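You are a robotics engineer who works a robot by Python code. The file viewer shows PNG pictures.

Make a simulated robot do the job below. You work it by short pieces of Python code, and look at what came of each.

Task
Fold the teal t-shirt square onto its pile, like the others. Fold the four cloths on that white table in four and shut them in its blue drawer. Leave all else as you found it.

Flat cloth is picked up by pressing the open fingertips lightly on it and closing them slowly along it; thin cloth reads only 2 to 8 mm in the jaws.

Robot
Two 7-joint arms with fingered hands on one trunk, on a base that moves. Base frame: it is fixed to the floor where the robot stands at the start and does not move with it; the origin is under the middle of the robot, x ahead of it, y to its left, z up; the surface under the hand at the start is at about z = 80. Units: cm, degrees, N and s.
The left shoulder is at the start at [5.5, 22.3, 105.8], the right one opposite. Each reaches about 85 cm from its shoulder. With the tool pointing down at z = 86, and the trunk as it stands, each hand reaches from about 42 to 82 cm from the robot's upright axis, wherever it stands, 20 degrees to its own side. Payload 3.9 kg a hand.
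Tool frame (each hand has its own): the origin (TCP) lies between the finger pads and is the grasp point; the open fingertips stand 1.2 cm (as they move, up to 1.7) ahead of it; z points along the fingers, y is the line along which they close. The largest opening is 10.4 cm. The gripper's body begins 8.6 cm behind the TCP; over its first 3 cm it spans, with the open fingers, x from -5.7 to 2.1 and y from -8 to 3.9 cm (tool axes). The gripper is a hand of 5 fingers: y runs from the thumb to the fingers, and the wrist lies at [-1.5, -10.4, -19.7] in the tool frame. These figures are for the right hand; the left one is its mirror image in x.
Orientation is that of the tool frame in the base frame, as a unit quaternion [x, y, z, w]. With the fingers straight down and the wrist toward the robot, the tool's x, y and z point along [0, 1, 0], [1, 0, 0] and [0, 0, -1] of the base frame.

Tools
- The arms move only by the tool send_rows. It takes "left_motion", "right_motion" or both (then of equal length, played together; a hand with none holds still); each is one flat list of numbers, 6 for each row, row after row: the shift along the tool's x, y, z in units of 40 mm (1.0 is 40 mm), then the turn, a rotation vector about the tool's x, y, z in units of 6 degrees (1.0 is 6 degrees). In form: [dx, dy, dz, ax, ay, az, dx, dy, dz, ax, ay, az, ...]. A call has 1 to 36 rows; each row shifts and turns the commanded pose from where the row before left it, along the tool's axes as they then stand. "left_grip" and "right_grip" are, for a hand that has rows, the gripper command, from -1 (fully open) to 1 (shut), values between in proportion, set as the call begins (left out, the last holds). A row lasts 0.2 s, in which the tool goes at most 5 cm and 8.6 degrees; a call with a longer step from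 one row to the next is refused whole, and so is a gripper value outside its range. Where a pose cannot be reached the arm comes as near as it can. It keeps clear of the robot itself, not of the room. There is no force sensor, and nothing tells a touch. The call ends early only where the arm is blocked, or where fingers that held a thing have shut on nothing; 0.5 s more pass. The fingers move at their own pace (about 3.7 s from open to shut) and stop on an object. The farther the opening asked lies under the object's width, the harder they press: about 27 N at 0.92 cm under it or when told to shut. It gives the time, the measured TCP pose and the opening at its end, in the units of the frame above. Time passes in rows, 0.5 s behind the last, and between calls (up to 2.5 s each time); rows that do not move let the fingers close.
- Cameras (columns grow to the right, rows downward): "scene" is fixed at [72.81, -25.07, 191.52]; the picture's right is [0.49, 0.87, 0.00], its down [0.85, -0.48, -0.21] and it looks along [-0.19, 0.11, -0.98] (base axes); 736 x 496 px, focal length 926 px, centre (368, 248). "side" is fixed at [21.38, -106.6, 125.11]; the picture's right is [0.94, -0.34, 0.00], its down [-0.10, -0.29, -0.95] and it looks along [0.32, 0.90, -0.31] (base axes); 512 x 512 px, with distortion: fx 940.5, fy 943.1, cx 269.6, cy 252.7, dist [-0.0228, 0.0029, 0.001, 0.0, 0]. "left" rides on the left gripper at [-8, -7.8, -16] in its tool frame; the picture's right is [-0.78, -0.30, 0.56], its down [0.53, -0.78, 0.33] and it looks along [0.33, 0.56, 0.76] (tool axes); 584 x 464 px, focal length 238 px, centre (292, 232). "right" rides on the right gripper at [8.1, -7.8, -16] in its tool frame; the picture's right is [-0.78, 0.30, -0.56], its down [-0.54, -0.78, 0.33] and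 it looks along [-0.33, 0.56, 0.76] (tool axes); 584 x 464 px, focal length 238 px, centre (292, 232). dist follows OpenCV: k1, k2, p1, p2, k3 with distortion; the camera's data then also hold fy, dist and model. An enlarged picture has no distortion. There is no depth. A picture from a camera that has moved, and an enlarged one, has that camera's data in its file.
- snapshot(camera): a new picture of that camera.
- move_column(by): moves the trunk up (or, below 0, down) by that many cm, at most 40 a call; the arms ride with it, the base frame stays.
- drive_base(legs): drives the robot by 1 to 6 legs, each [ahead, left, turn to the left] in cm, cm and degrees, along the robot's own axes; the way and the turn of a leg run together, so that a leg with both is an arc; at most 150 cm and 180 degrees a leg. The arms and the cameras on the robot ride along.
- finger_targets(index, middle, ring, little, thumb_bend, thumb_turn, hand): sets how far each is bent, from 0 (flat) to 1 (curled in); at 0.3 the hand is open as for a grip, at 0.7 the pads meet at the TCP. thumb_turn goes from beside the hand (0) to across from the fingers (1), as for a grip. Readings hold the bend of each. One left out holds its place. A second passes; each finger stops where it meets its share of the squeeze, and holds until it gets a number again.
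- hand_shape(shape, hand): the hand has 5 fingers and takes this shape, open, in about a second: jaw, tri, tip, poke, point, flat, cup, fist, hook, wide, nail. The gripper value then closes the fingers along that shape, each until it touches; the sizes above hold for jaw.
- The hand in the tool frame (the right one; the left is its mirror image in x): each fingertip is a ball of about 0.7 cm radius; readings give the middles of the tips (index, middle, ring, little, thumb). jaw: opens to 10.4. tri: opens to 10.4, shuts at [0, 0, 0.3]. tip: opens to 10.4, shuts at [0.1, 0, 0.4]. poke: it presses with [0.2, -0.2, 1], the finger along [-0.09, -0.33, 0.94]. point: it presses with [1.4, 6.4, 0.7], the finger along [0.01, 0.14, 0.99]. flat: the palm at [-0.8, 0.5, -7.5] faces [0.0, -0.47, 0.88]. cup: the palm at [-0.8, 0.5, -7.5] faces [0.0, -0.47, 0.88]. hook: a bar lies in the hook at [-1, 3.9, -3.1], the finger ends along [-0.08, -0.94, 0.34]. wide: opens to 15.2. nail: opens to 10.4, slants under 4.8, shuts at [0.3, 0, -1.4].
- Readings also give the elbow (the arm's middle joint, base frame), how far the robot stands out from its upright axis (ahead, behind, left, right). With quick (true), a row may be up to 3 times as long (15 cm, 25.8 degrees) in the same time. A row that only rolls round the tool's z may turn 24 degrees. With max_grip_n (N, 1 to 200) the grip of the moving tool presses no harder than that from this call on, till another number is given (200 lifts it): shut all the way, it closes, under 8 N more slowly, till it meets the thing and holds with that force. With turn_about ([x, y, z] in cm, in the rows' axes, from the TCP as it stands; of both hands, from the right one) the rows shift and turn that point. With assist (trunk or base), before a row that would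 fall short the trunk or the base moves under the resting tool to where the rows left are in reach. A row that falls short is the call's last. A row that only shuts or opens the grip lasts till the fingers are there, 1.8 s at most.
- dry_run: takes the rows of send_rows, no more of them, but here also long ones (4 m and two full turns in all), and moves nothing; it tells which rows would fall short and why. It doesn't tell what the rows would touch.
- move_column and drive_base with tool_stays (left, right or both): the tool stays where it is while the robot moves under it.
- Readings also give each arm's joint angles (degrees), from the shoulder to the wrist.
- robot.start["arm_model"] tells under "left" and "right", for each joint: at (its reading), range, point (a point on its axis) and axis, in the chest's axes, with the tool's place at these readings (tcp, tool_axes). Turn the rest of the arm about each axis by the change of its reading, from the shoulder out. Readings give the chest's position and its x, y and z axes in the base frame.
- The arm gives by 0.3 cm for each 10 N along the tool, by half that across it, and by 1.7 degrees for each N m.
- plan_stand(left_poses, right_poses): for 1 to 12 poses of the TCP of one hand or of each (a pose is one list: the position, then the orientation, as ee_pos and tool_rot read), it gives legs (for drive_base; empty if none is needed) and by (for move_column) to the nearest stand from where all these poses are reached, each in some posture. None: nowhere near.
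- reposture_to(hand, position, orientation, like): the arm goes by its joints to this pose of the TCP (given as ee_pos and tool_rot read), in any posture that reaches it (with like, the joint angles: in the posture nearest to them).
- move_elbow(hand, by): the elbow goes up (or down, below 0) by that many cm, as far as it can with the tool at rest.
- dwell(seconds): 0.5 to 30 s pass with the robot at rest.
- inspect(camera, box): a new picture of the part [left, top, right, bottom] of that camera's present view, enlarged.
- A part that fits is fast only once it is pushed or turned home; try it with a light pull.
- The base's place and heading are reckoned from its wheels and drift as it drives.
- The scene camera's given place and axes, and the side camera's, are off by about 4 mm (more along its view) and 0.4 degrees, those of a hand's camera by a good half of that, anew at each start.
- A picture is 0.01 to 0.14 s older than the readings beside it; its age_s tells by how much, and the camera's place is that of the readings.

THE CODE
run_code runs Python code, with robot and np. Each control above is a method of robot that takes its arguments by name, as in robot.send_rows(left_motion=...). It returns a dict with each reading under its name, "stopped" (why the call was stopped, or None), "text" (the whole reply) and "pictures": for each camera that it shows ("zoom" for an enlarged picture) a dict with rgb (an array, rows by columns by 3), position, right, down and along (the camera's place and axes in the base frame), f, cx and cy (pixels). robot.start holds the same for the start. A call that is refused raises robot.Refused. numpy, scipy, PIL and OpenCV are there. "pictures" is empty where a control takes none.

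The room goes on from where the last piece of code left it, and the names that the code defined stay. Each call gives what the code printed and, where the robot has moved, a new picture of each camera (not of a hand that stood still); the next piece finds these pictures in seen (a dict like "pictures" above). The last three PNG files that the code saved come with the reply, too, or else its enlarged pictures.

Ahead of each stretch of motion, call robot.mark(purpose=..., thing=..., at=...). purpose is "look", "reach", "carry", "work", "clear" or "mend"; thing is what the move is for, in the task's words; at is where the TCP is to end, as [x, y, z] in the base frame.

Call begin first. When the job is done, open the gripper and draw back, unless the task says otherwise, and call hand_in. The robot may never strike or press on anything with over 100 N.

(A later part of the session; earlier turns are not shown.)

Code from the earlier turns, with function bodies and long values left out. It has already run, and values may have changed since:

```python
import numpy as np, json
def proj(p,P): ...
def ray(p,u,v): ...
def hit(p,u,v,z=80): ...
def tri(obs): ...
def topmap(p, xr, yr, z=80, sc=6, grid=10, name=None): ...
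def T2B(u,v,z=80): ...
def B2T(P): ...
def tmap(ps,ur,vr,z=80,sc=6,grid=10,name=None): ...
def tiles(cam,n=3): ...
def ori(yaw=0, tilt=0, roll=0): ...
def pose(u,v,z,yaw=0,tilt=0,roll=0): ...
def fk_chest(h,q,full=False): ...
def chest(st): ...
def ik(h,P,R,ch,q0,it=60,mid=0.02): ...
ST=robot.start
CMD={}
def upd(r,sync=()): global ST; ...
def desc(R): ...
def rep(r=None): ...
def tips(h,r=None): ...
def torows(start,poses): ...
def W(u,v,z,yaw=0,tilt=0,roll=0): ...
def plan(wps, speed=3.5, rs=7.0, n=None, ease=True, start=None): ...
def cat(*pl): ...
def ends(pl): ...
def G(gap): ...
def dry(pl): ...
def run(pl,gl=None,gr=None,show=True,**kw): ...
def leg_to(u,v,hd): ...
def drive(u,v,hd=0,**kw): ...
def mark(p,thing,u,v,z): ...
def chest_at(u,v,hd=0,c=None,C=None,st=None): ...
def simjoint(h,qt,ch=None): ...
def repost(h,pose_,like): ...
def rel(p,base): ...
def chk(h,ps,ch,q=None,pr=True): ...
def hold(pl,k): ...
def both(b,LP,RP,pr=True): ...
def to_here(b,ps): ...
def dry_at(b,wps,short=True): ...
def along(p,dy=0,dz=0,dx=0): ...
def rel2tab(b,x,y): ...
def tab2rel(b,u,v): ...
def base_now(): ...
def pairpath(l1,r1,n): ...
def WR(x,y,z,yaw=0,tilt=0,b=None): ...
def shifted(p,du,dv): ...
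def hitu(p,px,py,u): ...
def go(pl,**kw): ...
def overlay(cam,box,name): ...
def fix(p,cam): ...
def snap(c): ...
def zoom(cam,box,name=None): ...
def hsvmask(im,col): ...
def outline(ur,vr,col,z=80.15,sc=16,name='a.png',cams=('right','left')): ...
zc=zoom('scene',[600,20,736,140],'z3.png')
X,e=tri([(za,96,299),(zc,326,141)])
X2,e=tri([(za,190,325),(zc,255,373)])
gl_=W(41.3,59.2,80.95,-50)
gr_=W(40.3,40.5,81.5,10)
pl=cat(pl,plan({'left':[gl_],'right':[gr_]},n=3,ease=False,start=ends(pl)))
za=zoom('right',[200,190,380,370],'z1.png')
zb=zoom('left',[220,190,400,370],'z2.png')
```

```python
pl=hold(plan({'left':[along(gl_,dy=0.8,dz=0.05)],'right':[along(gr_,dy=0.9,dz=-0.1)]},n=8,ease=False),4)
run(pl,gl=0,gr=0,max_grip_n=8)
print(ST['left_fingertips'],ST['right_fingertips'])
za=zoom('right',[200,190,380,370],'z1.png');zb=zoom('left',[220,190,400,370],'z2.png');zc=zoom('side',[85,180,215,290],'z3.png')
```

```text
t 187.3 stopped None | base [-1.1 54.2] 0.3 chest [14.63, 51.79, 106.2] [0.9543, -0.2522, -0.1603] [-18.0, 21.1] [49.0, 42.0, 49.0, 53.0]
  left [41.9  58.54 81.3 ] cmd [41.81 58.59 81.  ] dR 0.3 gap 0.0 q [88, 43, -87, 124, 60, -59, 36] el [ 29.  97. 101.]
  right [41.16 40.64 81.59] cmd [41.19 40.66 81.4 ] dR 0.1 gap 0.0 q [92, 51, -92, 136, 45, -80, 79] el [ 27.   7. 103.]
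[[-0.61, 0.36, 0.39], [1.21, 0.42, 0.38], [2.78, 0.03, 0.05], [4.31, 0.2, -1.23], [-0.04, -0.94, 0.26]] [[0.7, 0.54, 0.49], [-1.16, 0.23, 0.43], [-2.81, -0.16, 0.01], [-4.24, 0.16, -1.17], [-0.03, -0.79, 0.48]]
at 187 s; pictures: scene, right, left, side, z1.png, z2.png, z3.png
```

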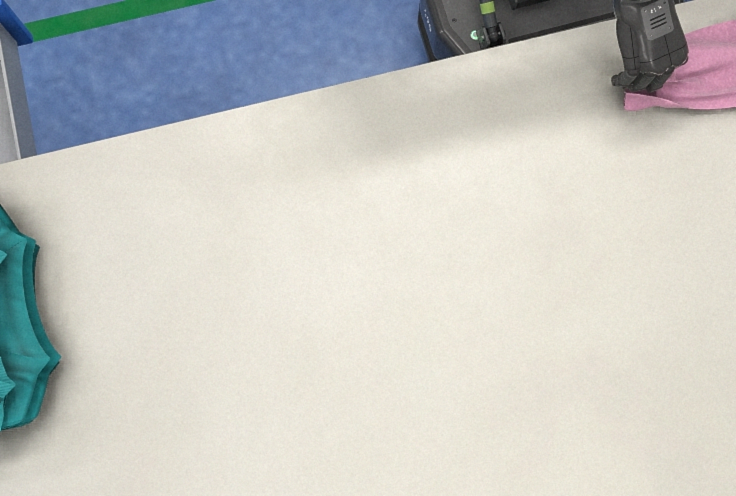

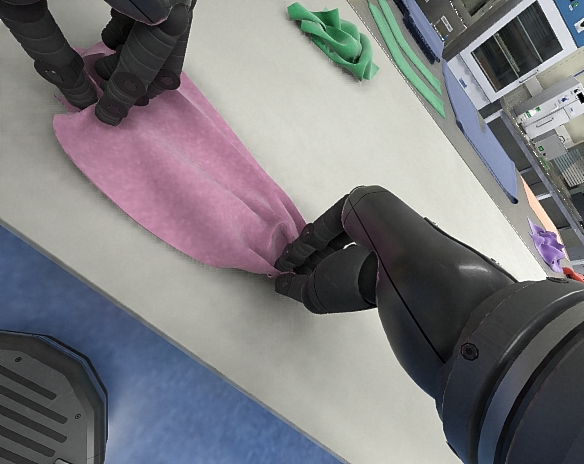

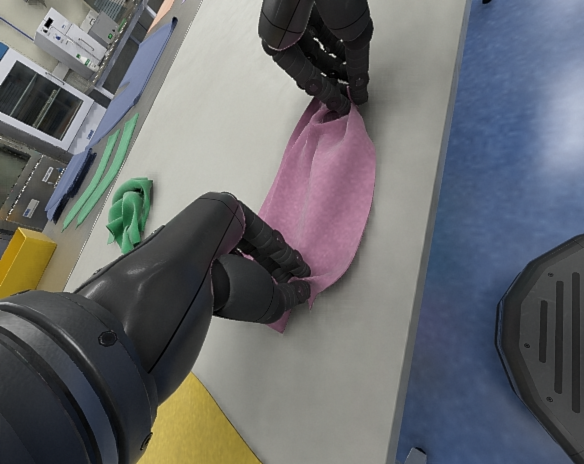

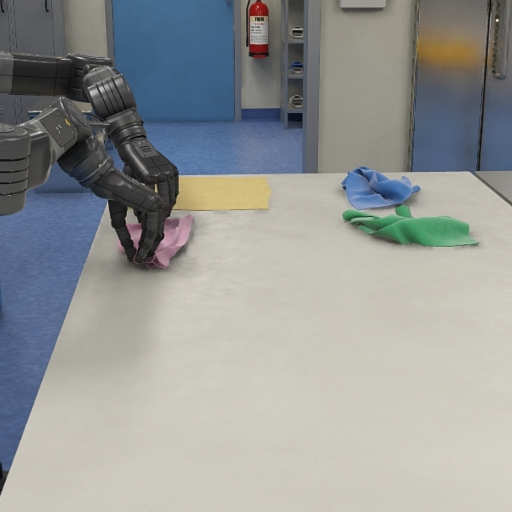

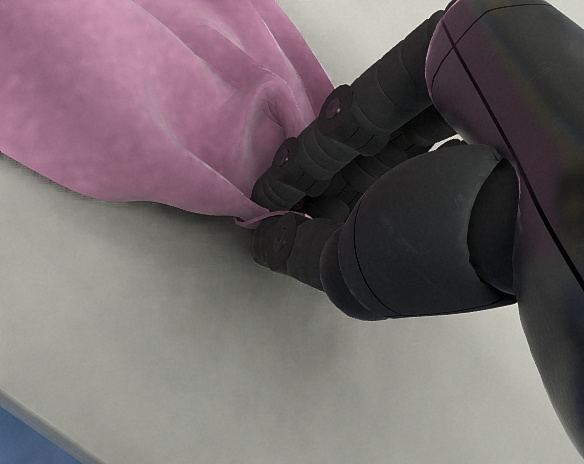

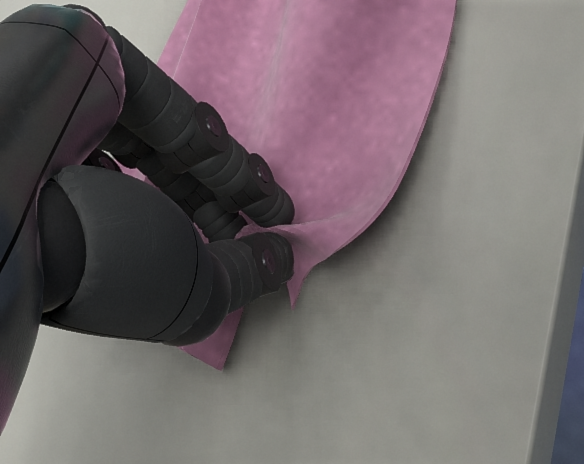

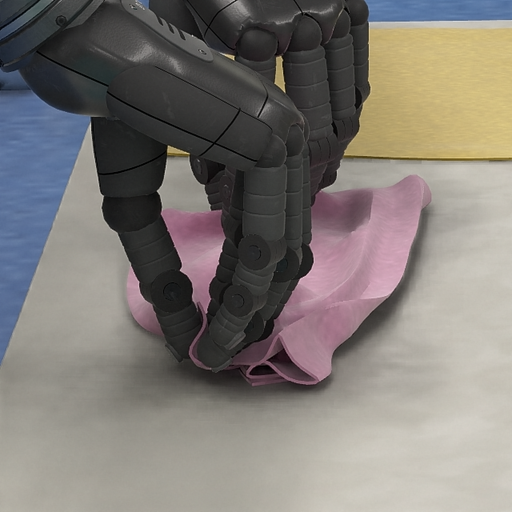

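```python
pl=plan({'left':[W(43.5,58.8,87,-48),W(53,59.5,98,-42,5),W(63,60,106.5,-38,10)],'right':[W(43,40.6,87,12),W(52.7,40.5,98,14,5),W(63,40.3,106.5,16,10)]},speed=2.8)
go(pl)
```

```text
t 190.6 stopped None | base [-1.1 54.2] 0.3 chest [14.8, 51.75, 106.3] [0.9542, -0.2522, -0.1608] [-18.0, 21.1] [69.0, 42.0, 43.0, 47.0]
  left [ 63.02  60.01 106.61] cmd [ 63.   60.  106.5] dR 0.4 gap 0.0 q [110, 27, -72, 75, 84, -68, 12] el [ 33.  90. 112.]
  right [ 63.    40.36 106.62] cmd [ 63.   40.3 106.5] dR 0.2 gap 0.0 q [113, 36, -76, 85, 72, -74, 35] el [ 31.  14. 113.]
at 191 s; pictures: scene, right, left, side
```

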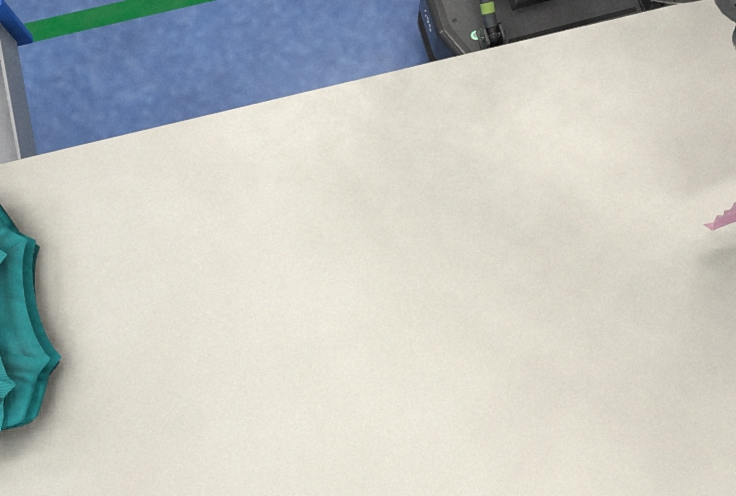

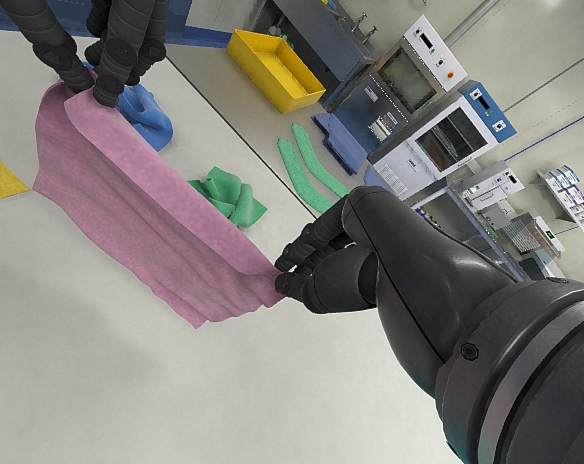

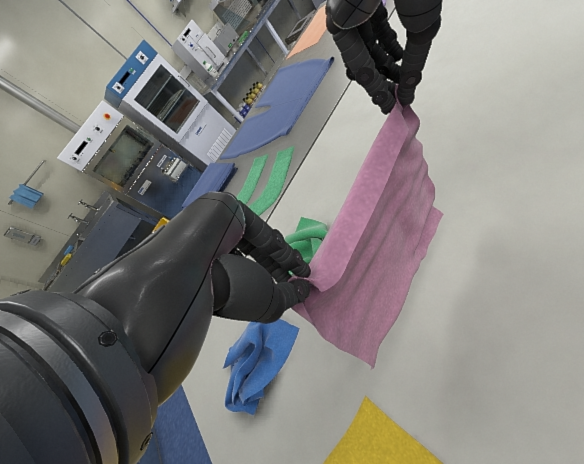

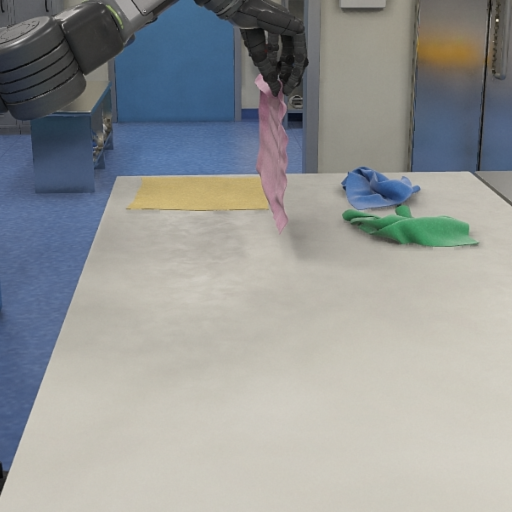

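```python
pl=plan({'left':[W(66,60,104.5,-38,10),W(63,60,101.3,-39,9),W(53,59.8,92.5,-43,5),W(45.5,59.7,84.5,-47,1),W(43,59.7,81.05,-48)],'right':[W(66,40.3,104.5,16,10),W(63,40.3,101.3,15,9),W(52.8,40.3,92.5,13,5),W(45,40.3,84.5,11,1),W(42.3,40.3,81.1,10)]},speed=2.6)
go(pl,show=False)
l,r=CMD['left'],CMD['right']
pl=plan({'left':[along(l,dy=-2.4)],'right':[along(r,dy=-1.5)]},n=9,ease=False)
run(pl,gl=5.2,gr=3.4,show=False)
l,r=CMD['left'],CMD['right']
go(plan({'left':[along(l,dz=4),W(47,63,92,-15,0,-2)],'right':[along(r,dz=4),W(47,38,92,6,0,2)]},speed=3.5))
su,sv=outline((30,72),(30,72),'pink')
```

```text
t 201.2 stopped None | base [-1.1 54.2] 0.3 chest [14.72, 51.77, 106.24] [0.9542, -0.2522, -0.1606] [-18.0, 21.1] [55.0, 42.0, 50.0, 54.0]
  left [47.02 63.07 91.97] cmd [47. 63. 92.] dR 0.3 gap 5.17 q [101, 42, -80, 121, 64, -81, 65] el [ 30.  97. 107.]
  right [46.89 38.09 92.1 ] cmd [47. 38. 92.] dR 0.4 gap 3.59 q [102, 53, -81, 125, 65, -82, 68] el [ 26.   7. 107.]
at 201 s; pictures: scene, right, left, side, a.png
```

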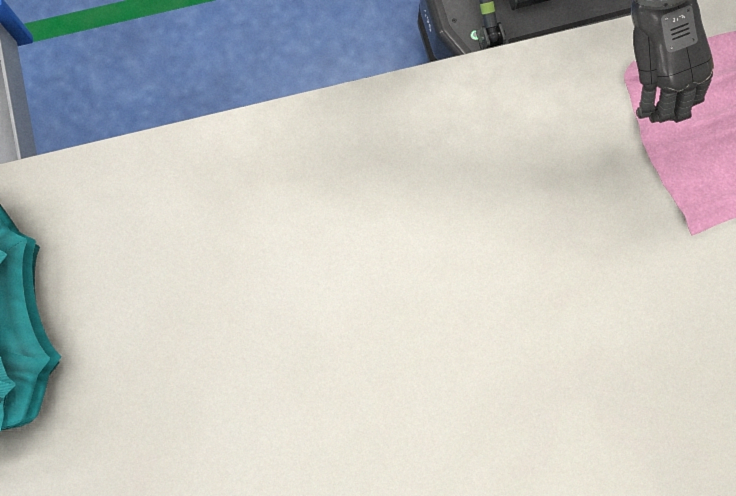

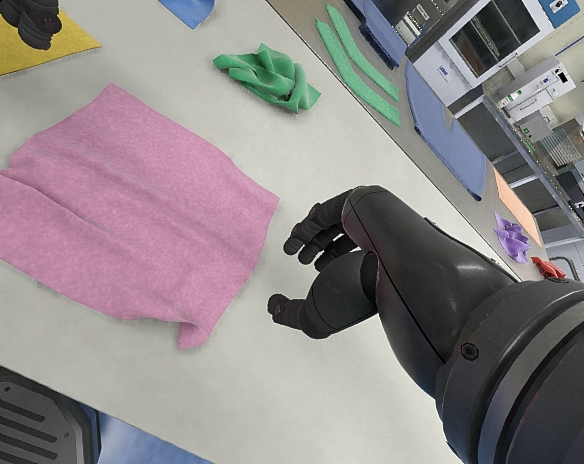

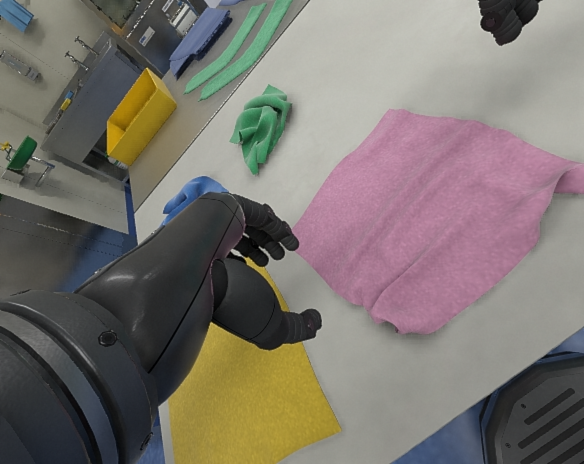

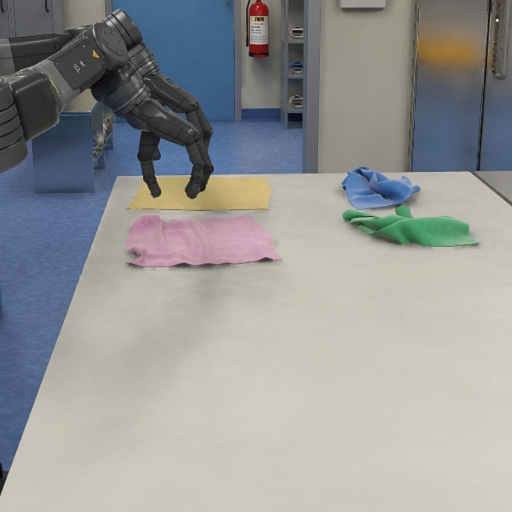

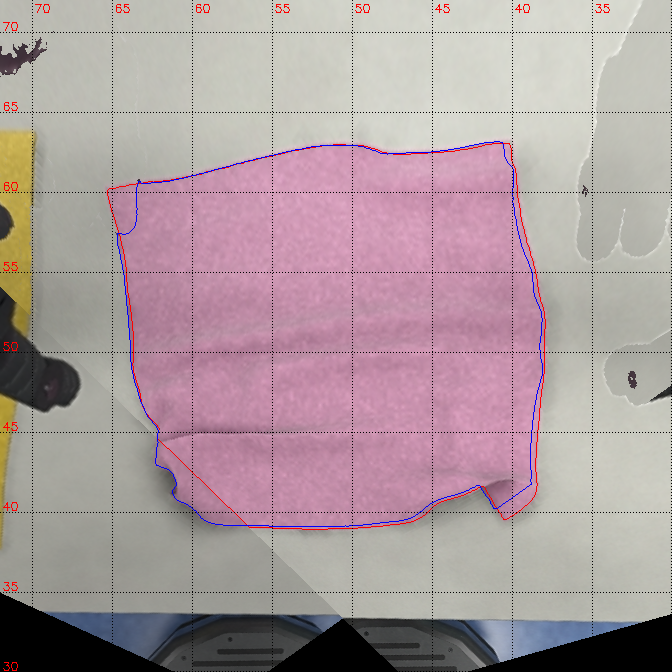

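```python
mark('reach','pink cloth',49,51,81)
gl_=W(48.3,61.2,80.9,1,0,-3);gr_=W(50.3,40.8,80.9,11,0,3)
pl=plan({'left':[along(gl_,dz=3)],'right':[along(gr_,dz=3)]},n=5)
pl=cat(pl,plan({'left':[gl_],'right':[gr_]},n=3,ease=False,start=ends(pl)))
go(pl,gl=5.6,gr=5.6,show=False)
run(hold({'left':[along(gl_,dz=0.05)],'right':[along(gr_,dz=0.05)]},10),gl=0,gr=0,max_grip_n=8)
print(ST['left_fingertips'],ST['right_fingertips'])
za=zoom('right',[170,190,380,370],'z1.png');zb=zoom('left',[220,190,430,370],'z2.png');zc=zoom('side',[120,180,280,290],'z3.png')
```

```text
t 208.3 stopped None | base [-1.1 54.2] 0.3 chest [14.65, 51.78, 106.14] [0.9542, -0.2522, -0.1609] [-18.0, 21.1] [56.0, 42.0, 45.0, 52.0]
  left [48.33 61.22 81.26] cmd [48.3  61.2  80.95] dR 0.2 gap 0.0 q [90, 35, -89, 118, 45, -84, 87] el [ 32.  93. 101.]
  right [50.24 41.02 81.28] cmd [50.3  40.8  80.95] dR 0.3 gap 0.0 q [90, 48, -88, 117, 51, -68, 66] el [ 28.   9. 102.]
[[-0.52, 0.17, 0.37], [1.12, 0.29, 0.36], [2.74, -0.06, 0.17], [4.21, 0.23, -1.13], [0.08, -1.38, 0.28]] [[0.62, 0.51, 0.36], [-1.07, 0.45, 0.4], [-2.68, 0.05, 0.01], [-4.23, 0.14, -1.26], [0.01, -1.13, 0.24]]
at 208 s; pictures: scene, right, left, side, z1.png, z2.png, z3.png
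```

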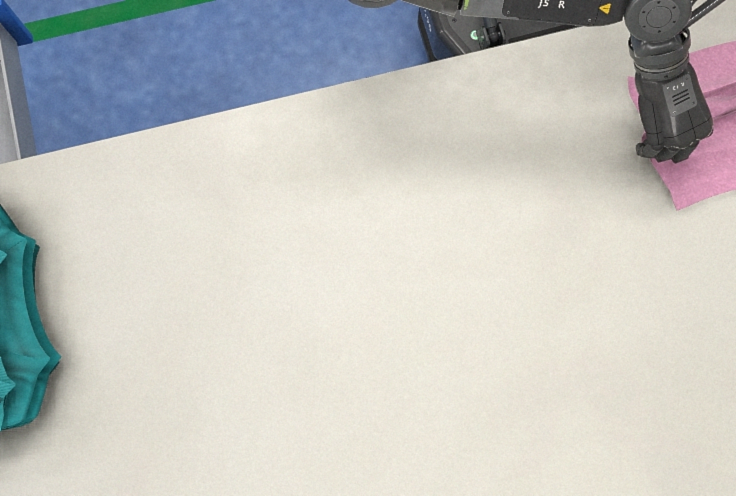

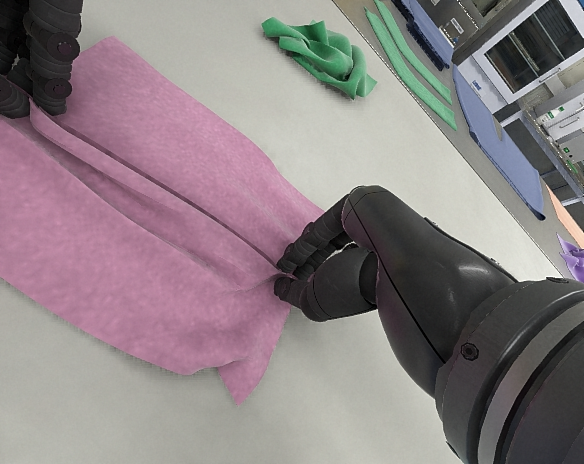

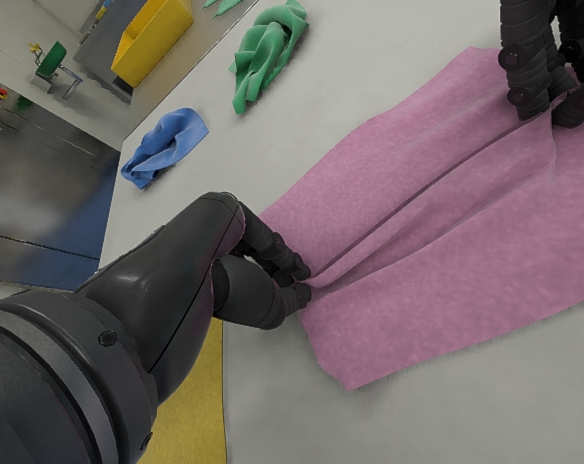

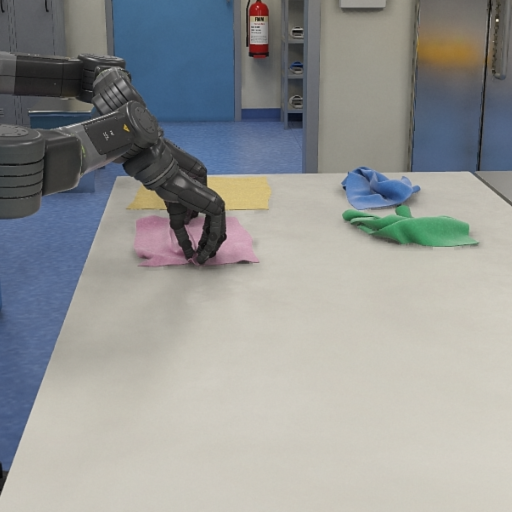

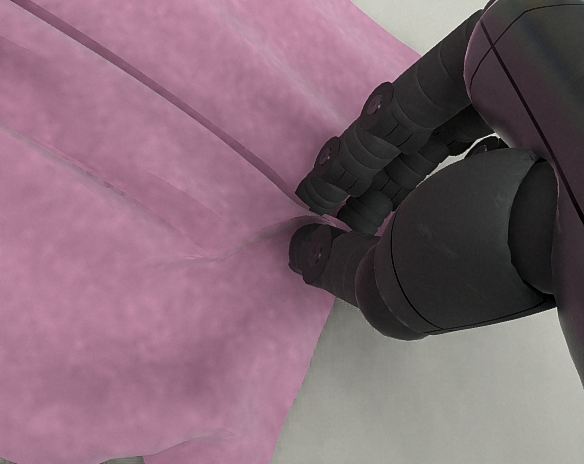

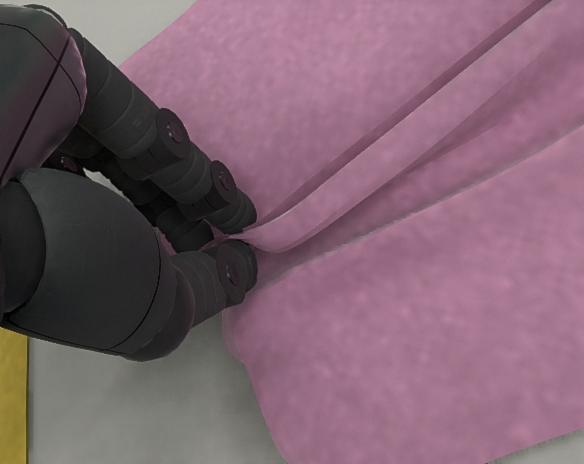

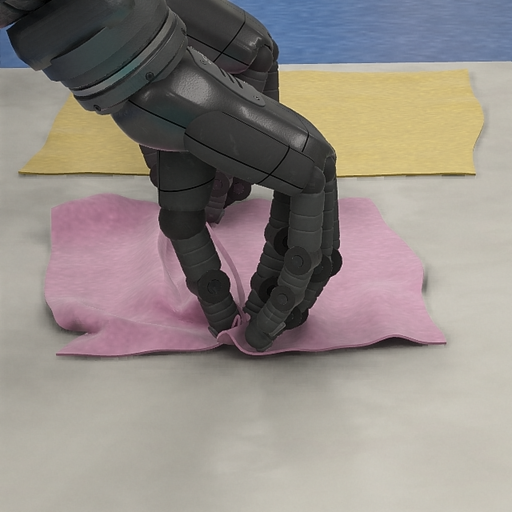

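```python
mark('work','pink cloth',58,51,82.3)
go(plan({'left':[W(48,61.15,85,0,0,-3),W(45.5,61.1,94,-5,0,-3)],'right':[W(49.5,40.9,85,10,0,3),W(45.5,40.8,94,5,0,3)]},speed=2.0))
zc=zoom('side',[100,140,260,300],'z3.png')
```

```text
t 210.6 stopped None | base [-1.1 54.2] 0.3 chest [14.74, 51.76, 106.2] [0.9541, -0.2522, -0.1613] [-18.0, 21.1] [51.0, 42.0, 47.0, 52.0]
  left [45.48 61.14 94.03] cmd [45.5 61.1 94. ] dR 0.3 gap 0.0 q [104, 36, -79, 123, 64, -91, 80] el [ 32.  94. 108.]
  right [45.39 40.92 94.08] cmd [45.5 40.8 94. ] dR 0.3 gap 0.0 q [105, 48, -79, 126, 67, -86, 74] el [ 28.   9. 108.]
at 211 s; pictures: scene, right, left, side, z3.png
```

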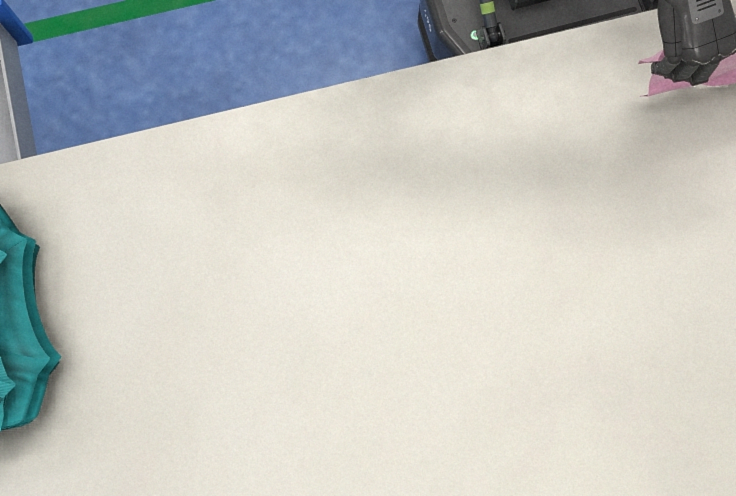

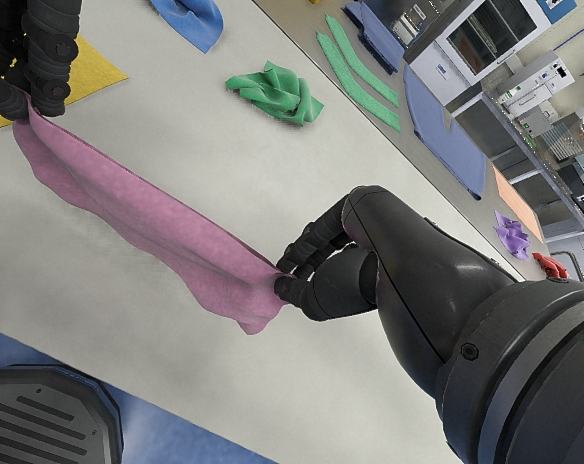

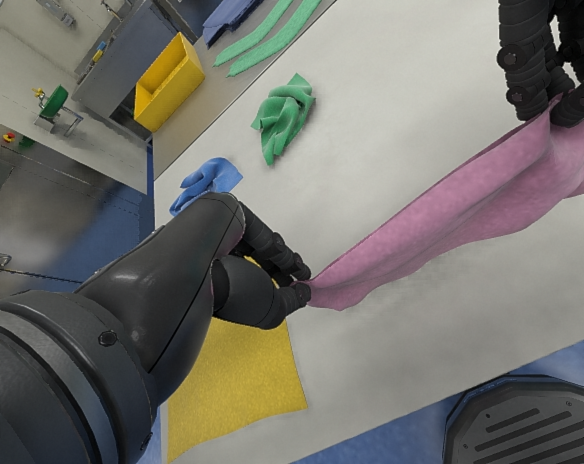

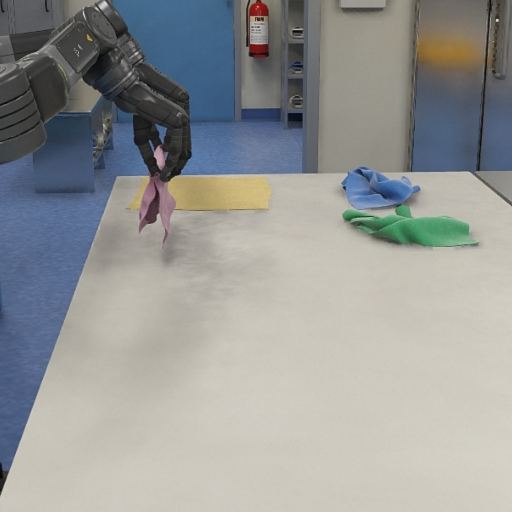

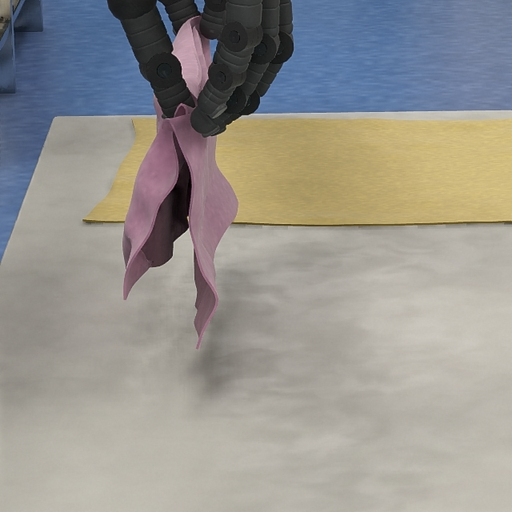

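```python
def pairW(u,z,tilt=0,vl=61.1,vr=40.8): return {'left':W(u,vl,z,-5,tilt,-3),'right':W(u,vr,z,5,tilt,3)}
def seq(*ps): return {h:[p[h] for p in ps] for h in ps[0]}
go(plan(seq(pairW(47,92),pairW(49.5,90),pairW(55,85.5,-5),pairW(59,82,-10)),speed=2.0),show=False)
mark('clear','pink cloth',55,51,92)
p1=plan(seq(pairW(60.3,82.4,-10)),n=6,ease=False)
p2=plan(seq(pairW(61,85,-8),pairW(55,92,0,63,39)),speed=3,start=ends(p1))
go(cat(p1,p2),gl=3.5,gr=3.5)
su,sv=outline((35,70),(30,72),'pink',z=80.4)
zc=zoom('side',[130,190,290,300],'z3.png')
```

```text
t 218.5 stopped None | base [-1.1 54.2] 0.3 chest [14.83, 51.74, 106.13] [0.9539, -0.2522, -0.1628] [-18.0, 21.1] [62.0, 42.0, 46.0, 51.0]
  left [54.96 63.06 91.97] cmd [55. 63. 92.] dR 0.2 gap 3.52 q [100, 35, -80, 104, 62, -81, 65] el [ 32.  94. 106.]
  right [54.93 39.16 92.06] cmd [55. 39. 92.] dR 0.2 gap 3.34 q [102, 45, -82, 107, 65, -77, 61] el [ 29.  10. 107.]
at 218 s; pictures: scene, right, left, side, a.png, z3.png
```

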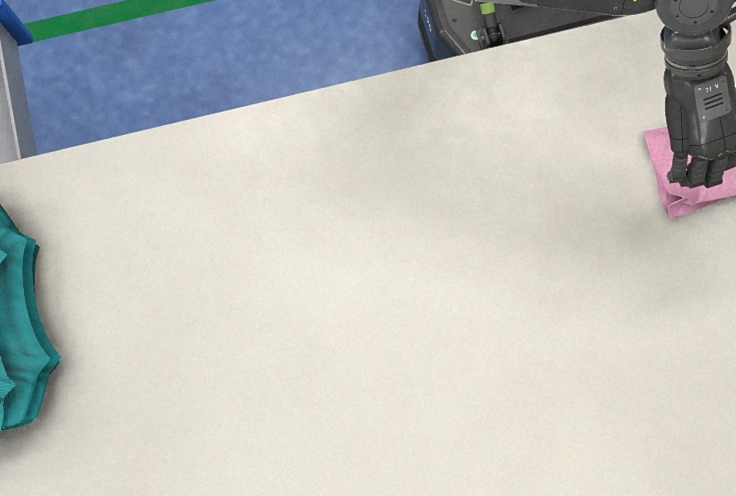

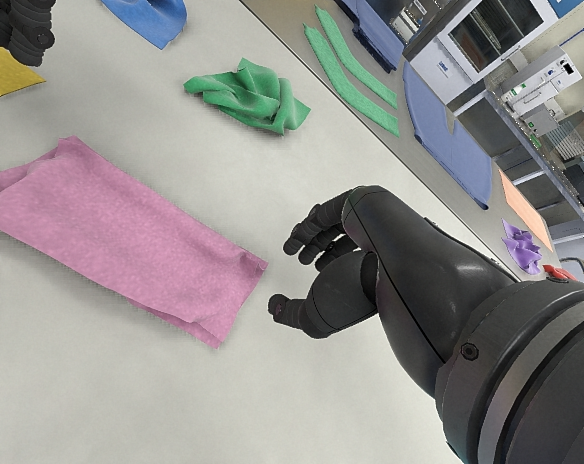

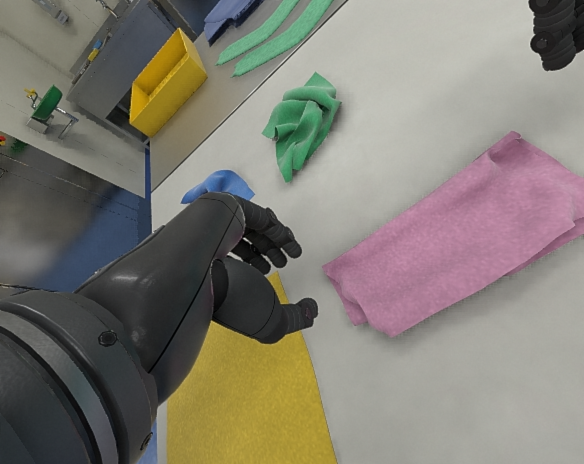

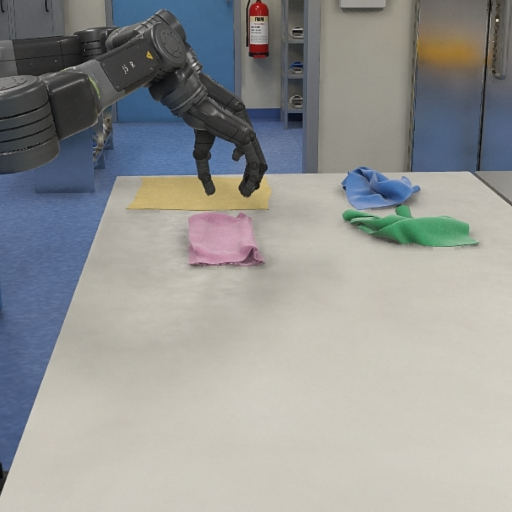

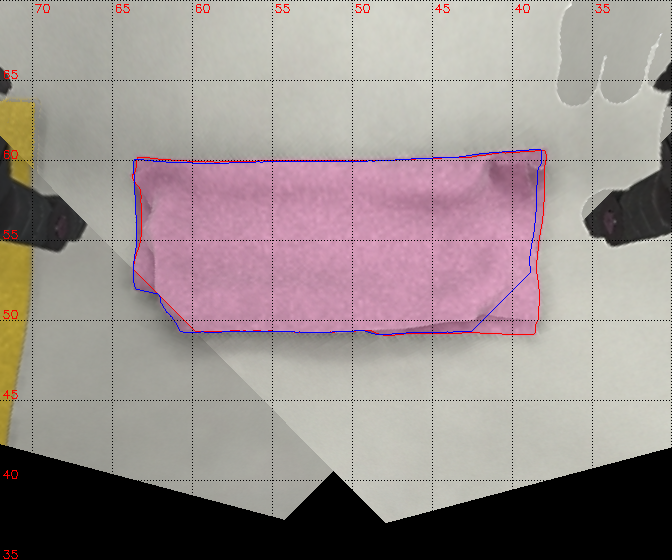

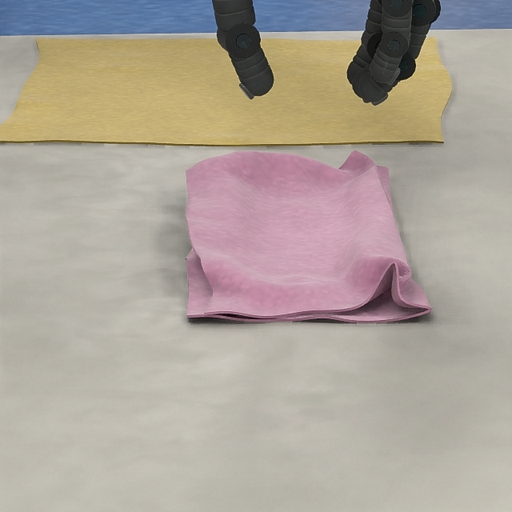

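```python
za=zoom('left',[305,235,445,350],'z1.png');zb=zoom('right',[140,220,290,360],'z2.png');zc=zoom('right',[0,125,130,250],'z3.png')
```

```text
at 218 s; pictures: z1.png, z2.png, z3.png
```

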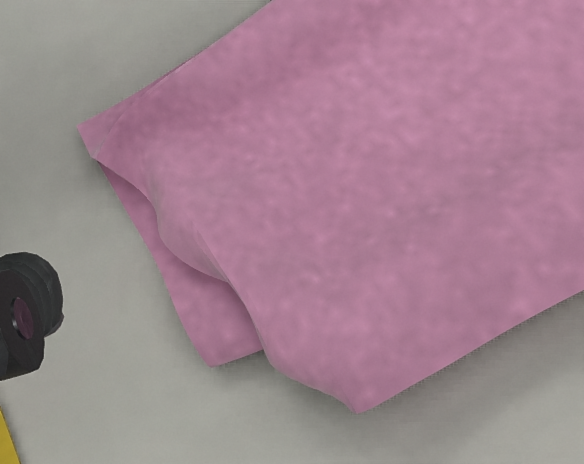

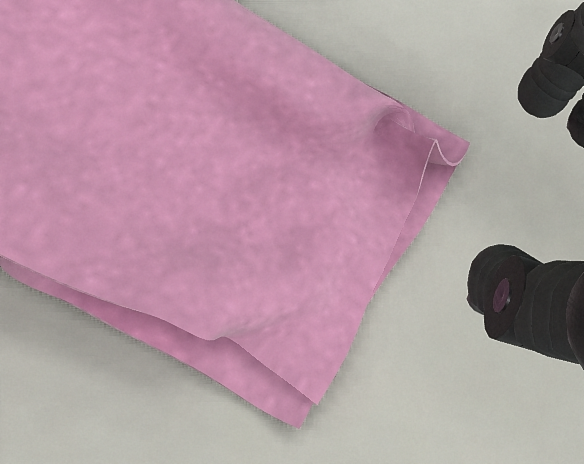

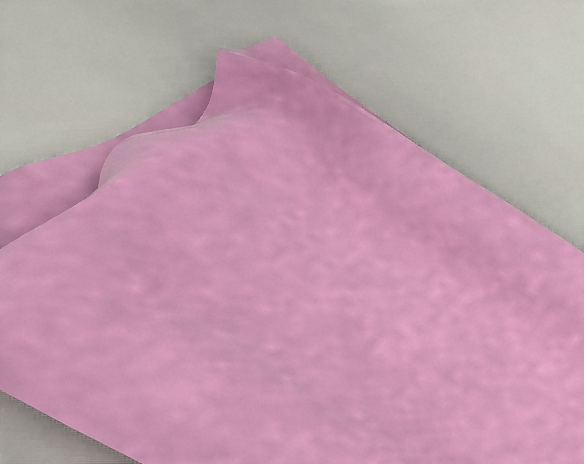

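```python
def opp(u0,u1,v,z,tl=0,v1=None): return {'left':W(u0,v,z,-90,tl,5),'right':W(u1,v if v1 is None else v1,z,90,-tl,5)}
mid={'left':W(49,59,92,-50,0,2),'right':W(59,44,92,50,0,4)}
pl=plan(seq(mid,opp(50.6,59.4,51.05,89),opp(51.1,58.9,51.05,84.5)),speed=3.5,rs=7.5)
print(len(pl['left']),dry(pl))
print(dry(cat(pl,plan(seq(opp(51.1,58.9,51.05,81),opp(48.1,55.9,51.05,96)),start=ends(pl)))))
for v in (-53,-72):
  print(dry_at((-35,-62,0),seq(opp(13,20.8,v,90),opp(13,20.8,v,75),opp(13,20.8,v,63))))
```

```text
14 every row is in reach
left fingertips at the last pose, as now bent (base frame): [[61.5, 33.6, 84.0], [63.2, 33.2, 84.2], [64.7, 32.8, 84.7], [66.0, 32.2, 86.1], [63.4, 38.4, 84.2]]
right fingertips at the last pose, as now bent (base frame): [[70.2, 36.5, 84.2], [71.8, 36.0, 84.1], [73.5, 35.7, 84.3], [75.0, 35.5, 85.4], [69.5, 31.6, 84.3]]
every row is in reach
left fingertips at the last pose, as now bent (base frame): [[58.6, 34.4, 95.5], [60.3, 34.0, 95.7], [61.8, 33.6, 96.2], [63.1, 33.0, 97.6], [60.5, 39.2, 95.7]]
right fingertips at the last pose, as now bent (base frame): [[67.3, 37.2, 95.7], [69.0, 36.8, 95.6], [70.6, 36.4, 95.8], [72.1, 36.2, 96.9], [66.6, 32.4, 95.8]]
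every row is in reach
every row is in reach
at 218 s; pictures: scene, side
```

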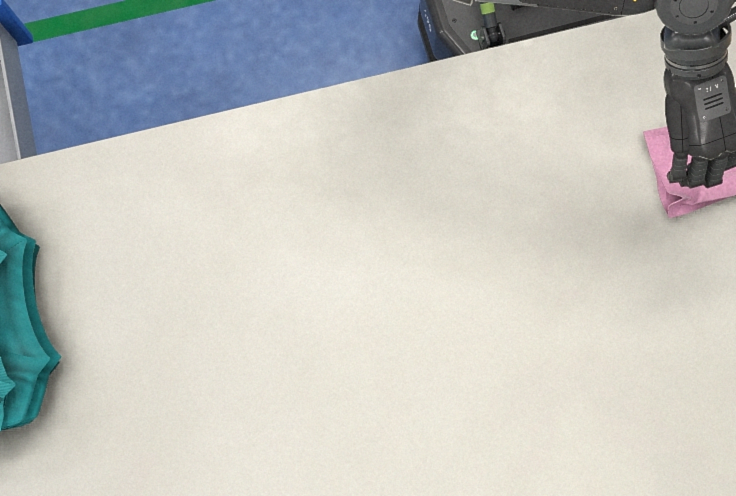

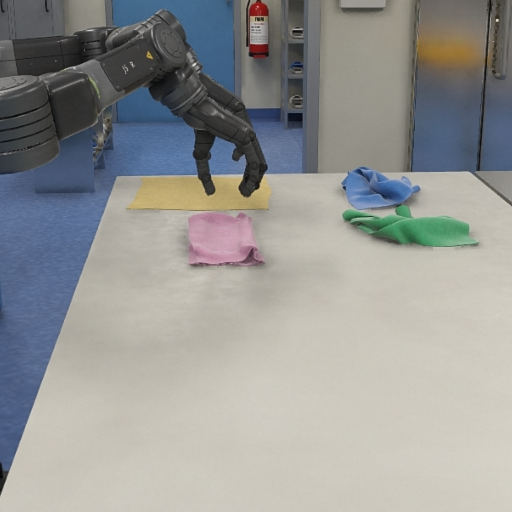

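```python
def spheres(h,pose_,gap=4.5):
    g=gap/2+0.7; S=[]
    for x,z in((0.6,0.4),(-1.1,0.4),(-2.75,0),(-4.3,-1.2)):
        S+=[(x,g,z,0.8),(x*1.05,g*0.7+2,z-2.5,0.95),(x*1.08,3.8+g*0.15,-5.5,1.1),(x*1.05,2.8,-8,1.3)]
    for t in np.linspace(0,1,4):
        for x in(0.2,-1.7,-3.6): S.append((x,1.5-7.5*t,-9-6*t,2.2))
    S+=[(0,-g,0.25,0.8),(0,-g*0.8-2,-3,1.1),(0.4,-g*0.3-4,-6.5,1.8),(-1.5,-10.4,-19.7,5.0),(-1.5,-7.5,-16,3.8),(8.66,-8.75,-17.3,2.7),(5.5,-8.3,-16.8,1.3),(3,-8,-16.5,1.3)]
    S=np.array(S,float)
    if h=='left':S[:,0]*=-1
    return pose_[0]+pose_[1].apply(S[:,:3]),S[:,3]
def clear(pl,gap=4.5):
    out=[]
    n=len(next(iter(pl.values())))
    for i in range(n):
        a,ra=spheres('left',pl['left'][i] if 'left' in pl else CMD['left'],gap);b_,rb=spheres('right',pl['right'][i] if 'right' in pl else CMD['right'],gap)
        out.append((np.linalg.norm(a[:,None]-b_[None],axis=2)-ra[:,None]-rb[None]).min())
    return np.round(out,1)
print(clear(pl))
if clear(pl).min()>0.8:
    mark('reach','pink cloth',51.1,51,81)
    go(pl,gl=4.5,gr=4.5)
    su,sv=outline((35,70),(30,72),'pink',z=80.4)
    zc=zoom('side',[110,110,310,300],'z3.png')
```

```text
[ 5.5  7.2  9.2 11.2 12.4 11.3  9.4  6.1  3.5  2.3  1.7  2.   1.4  1. ]
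t 221.7 stopped None | base [-1.1 54.2] 0.3 chest [14.91, 51.74, 106.16] [0.9538, -0.2522, -0.1632] [-18.0, 21.1] [68.0, 42.0, 40.0, 37.0]
  left [51.08 51.07 84.45] cmd [51.1  51.05 84.5 ] dR 0.4 gap 4.34 q [90, 23, -78, 87, 95, -62, -32] el [ 35.  87. 101.]
  right [58.87 51.19 84.52] cmd [58.9  51.05 84.5 ] dR 0.2 gap 4.24 q [91, 16, -74, 54, 108, -78, -54] el [ 36.  24. 102.]
at 222 s; pictures: scene, right, left, side, a.png, z3.png
```

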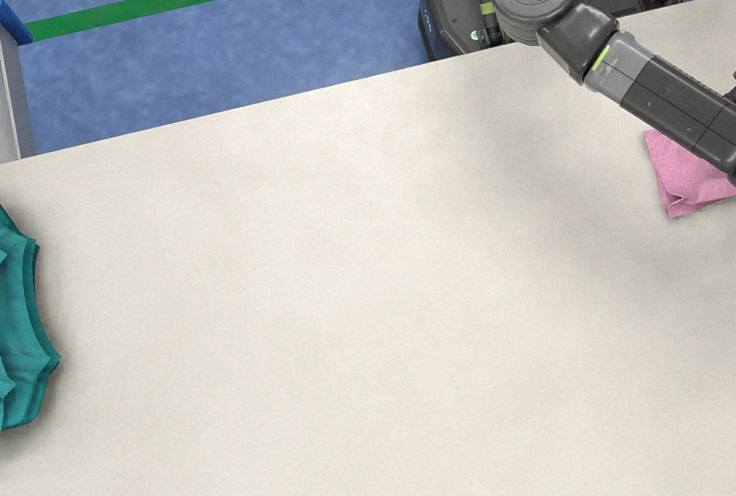

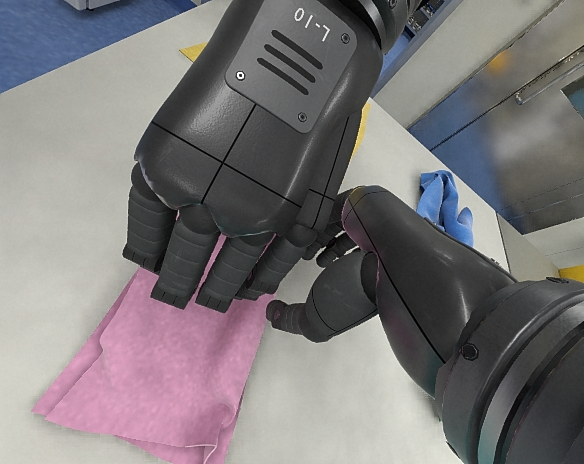

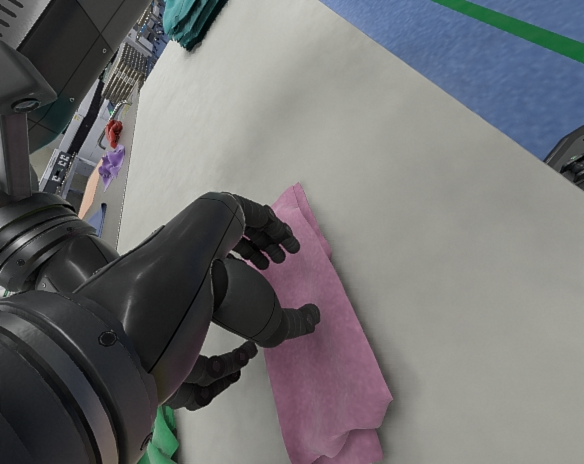

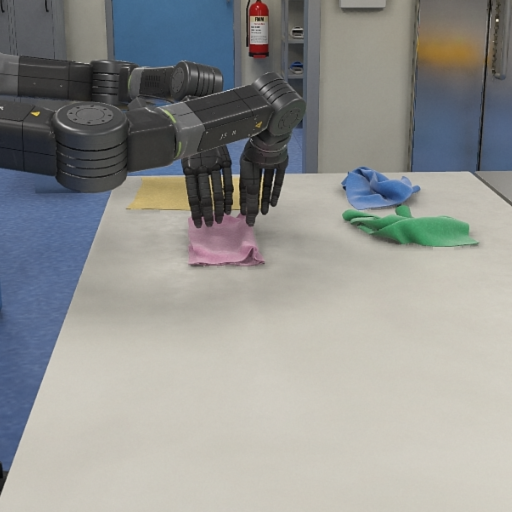

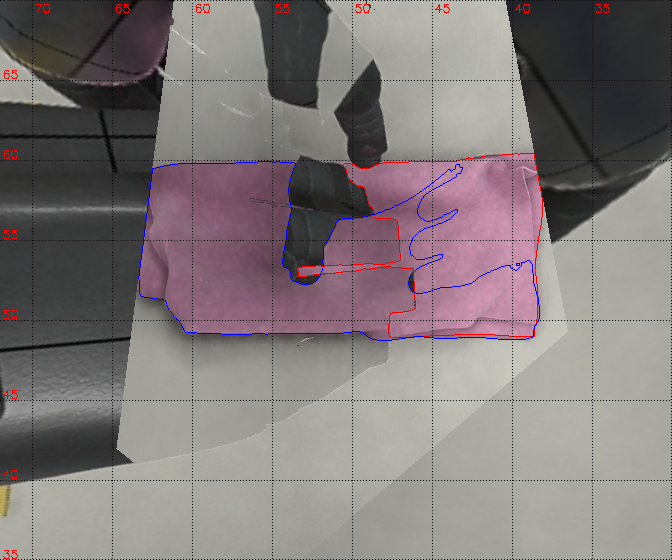

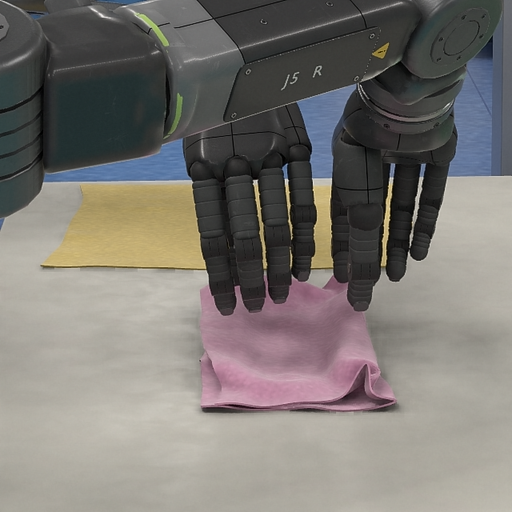

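```python
g=opp(51.3,58.95,51.05,81.0)
go(plan(seq(g),n=4),show=False)
run(hold(seq(opp(51.3,58.95,51.05,81.05)),9),gl=0,gr=0,max_grip_n=8)
print(ST['left_fingertips'],ST['right_fingertips'])
mark('work','pink cloth',51,51,95)
go(plan(seq(opp(51.3,58.9,51.05,85)),speed=1.3))
zc=zoom('side',[150,170,290,290],'z3.png')
```

```text
t 227.4 stopped None | base [-1.1 54.2] 0.3 chest [14.76, 51.79, 106.17] [0.9541, -0.2523, -0.1616] [-18.0, 21.1] [68.0, 42.0, 40.0, 37.0]
  left [51.32 50.99 81.38] cmd [51.3  51.05 81.05] dR 0.6 gap 0.0 q [86, 22, -79, 86, 93, -60, -34] el [34. 87. 99.]
  right [58.87 51.33 81.45] cmd [58.95 51.05 81.05] dR 0.2 gap 0.0 q [88, 16, -74, 53, 106, -76, -56] el [ 36.  25. 100.]
[[-0.66, 0.47, 0.4], [1.2, 0.32, 0.42], [2.74, 0.13, 0.09], [4.23, 0.19, -1.34], [0.29, -1.26, 0.32]] [[0.52, 0.1, 0.42], [-1.13, 0.21, 0.34], [-2.7, 0.03, 0.07], [-4.14, 0.14, -1.23], [0.1, -1.38, 0.39]]
t 229.0 stopped None | base [-1.1 54.2] 0.3 chest [14.87, 51.76, 106.21] [0.954, -0.2522, -0.1623] [-18.0, 21.1] [68.0, 42.0, 40.0, 37.0]
  left [51.29 51.08 85.  ] cmd [51.3  51.05 85.  ] dR 0.4 gap 0.0 q [90, 23, -78, 86, 95, -63, -32] el [ 35.  87. 101.]
  right [58.86 51.29 85.06] cmd [58.9  51.05 85.  ] dR 0.2 gap 0.0 q [90, 16, -72, 54, 107, -79, -54] el [ 36.  25. 102.]
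at 229 s; pictures: scene, right, left, side, z3.png
```

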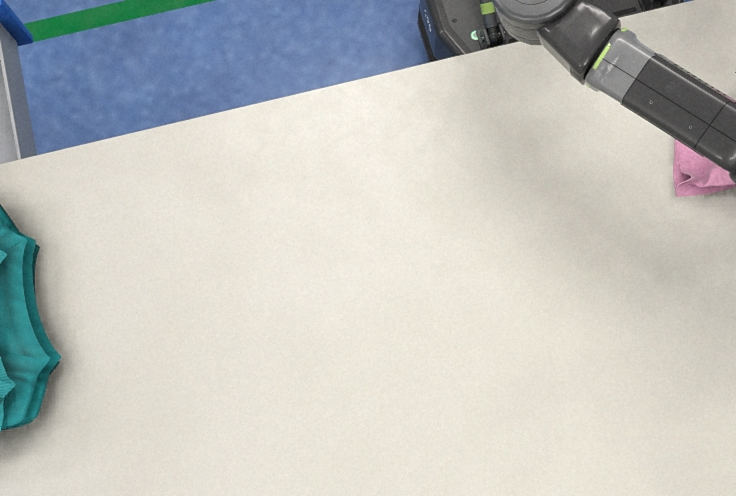

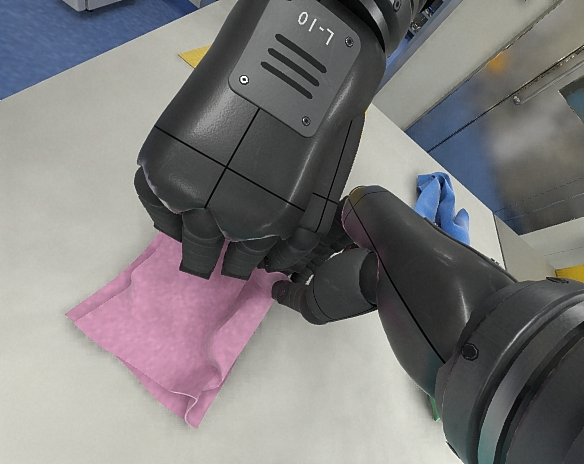

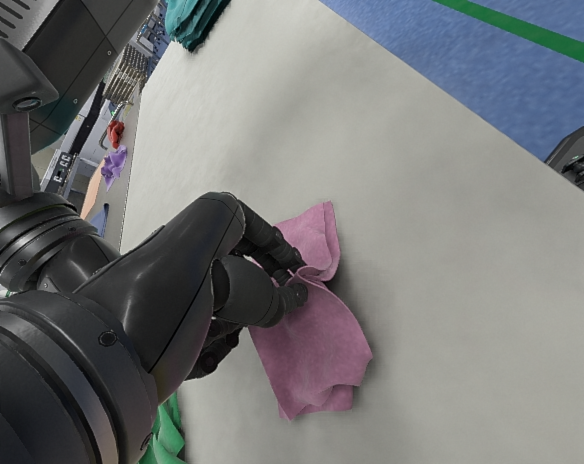

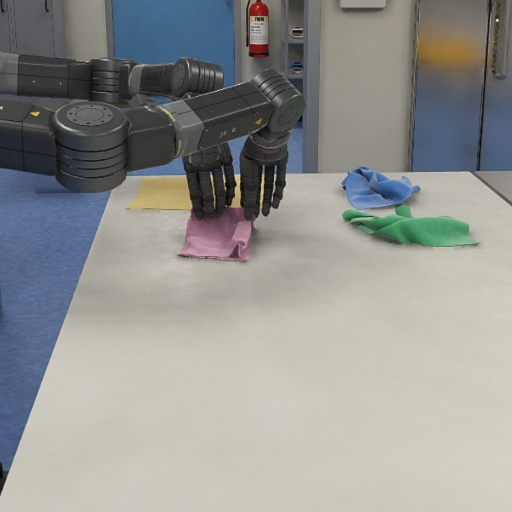

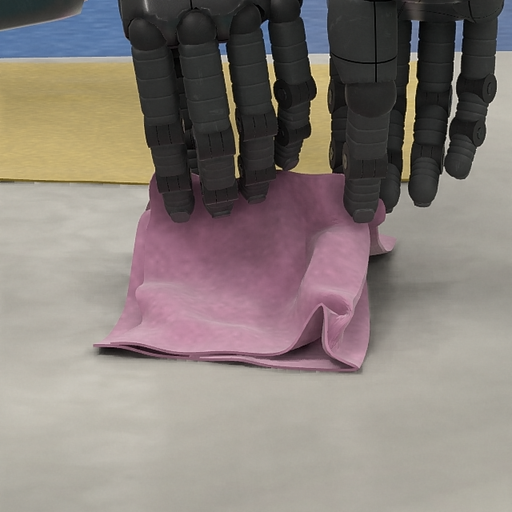

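```python
go(plan(seq(opp(49.5,57.1,51.05,96)),speed=2.2))
zc=zoom('side',[150,120,290,270],'z3.png');za=zoom('left',[240,220,400,370],'z1.png')
```

```text
t 230.8 stopped None | base [-1.1 54.2] 0.3 chest [14.87, 51.75, 106.17] [0.9539, -0.2522, -0.1627] [-18.0, 21.1] [67.0, 42.0, 40.0, 38.0]
  left [49.47 51.12 95.98] cmd [49.5  51.05 96.  ] dR 0.1 gap 0.0 q [101, 22, -73, 88, 102, -72, -26] el [ 35.  87. 107.]
  right [57.02 51.21 96.11] cmd [57.1  51.05 96.  ] dR 0.2 gap 0.0 q [100, 17, -69, 58, 110, -86, -45] el [ 36.  24. 107.]
at 231 s; pictures: scene, right, left, side, z3.png, z1.png
```

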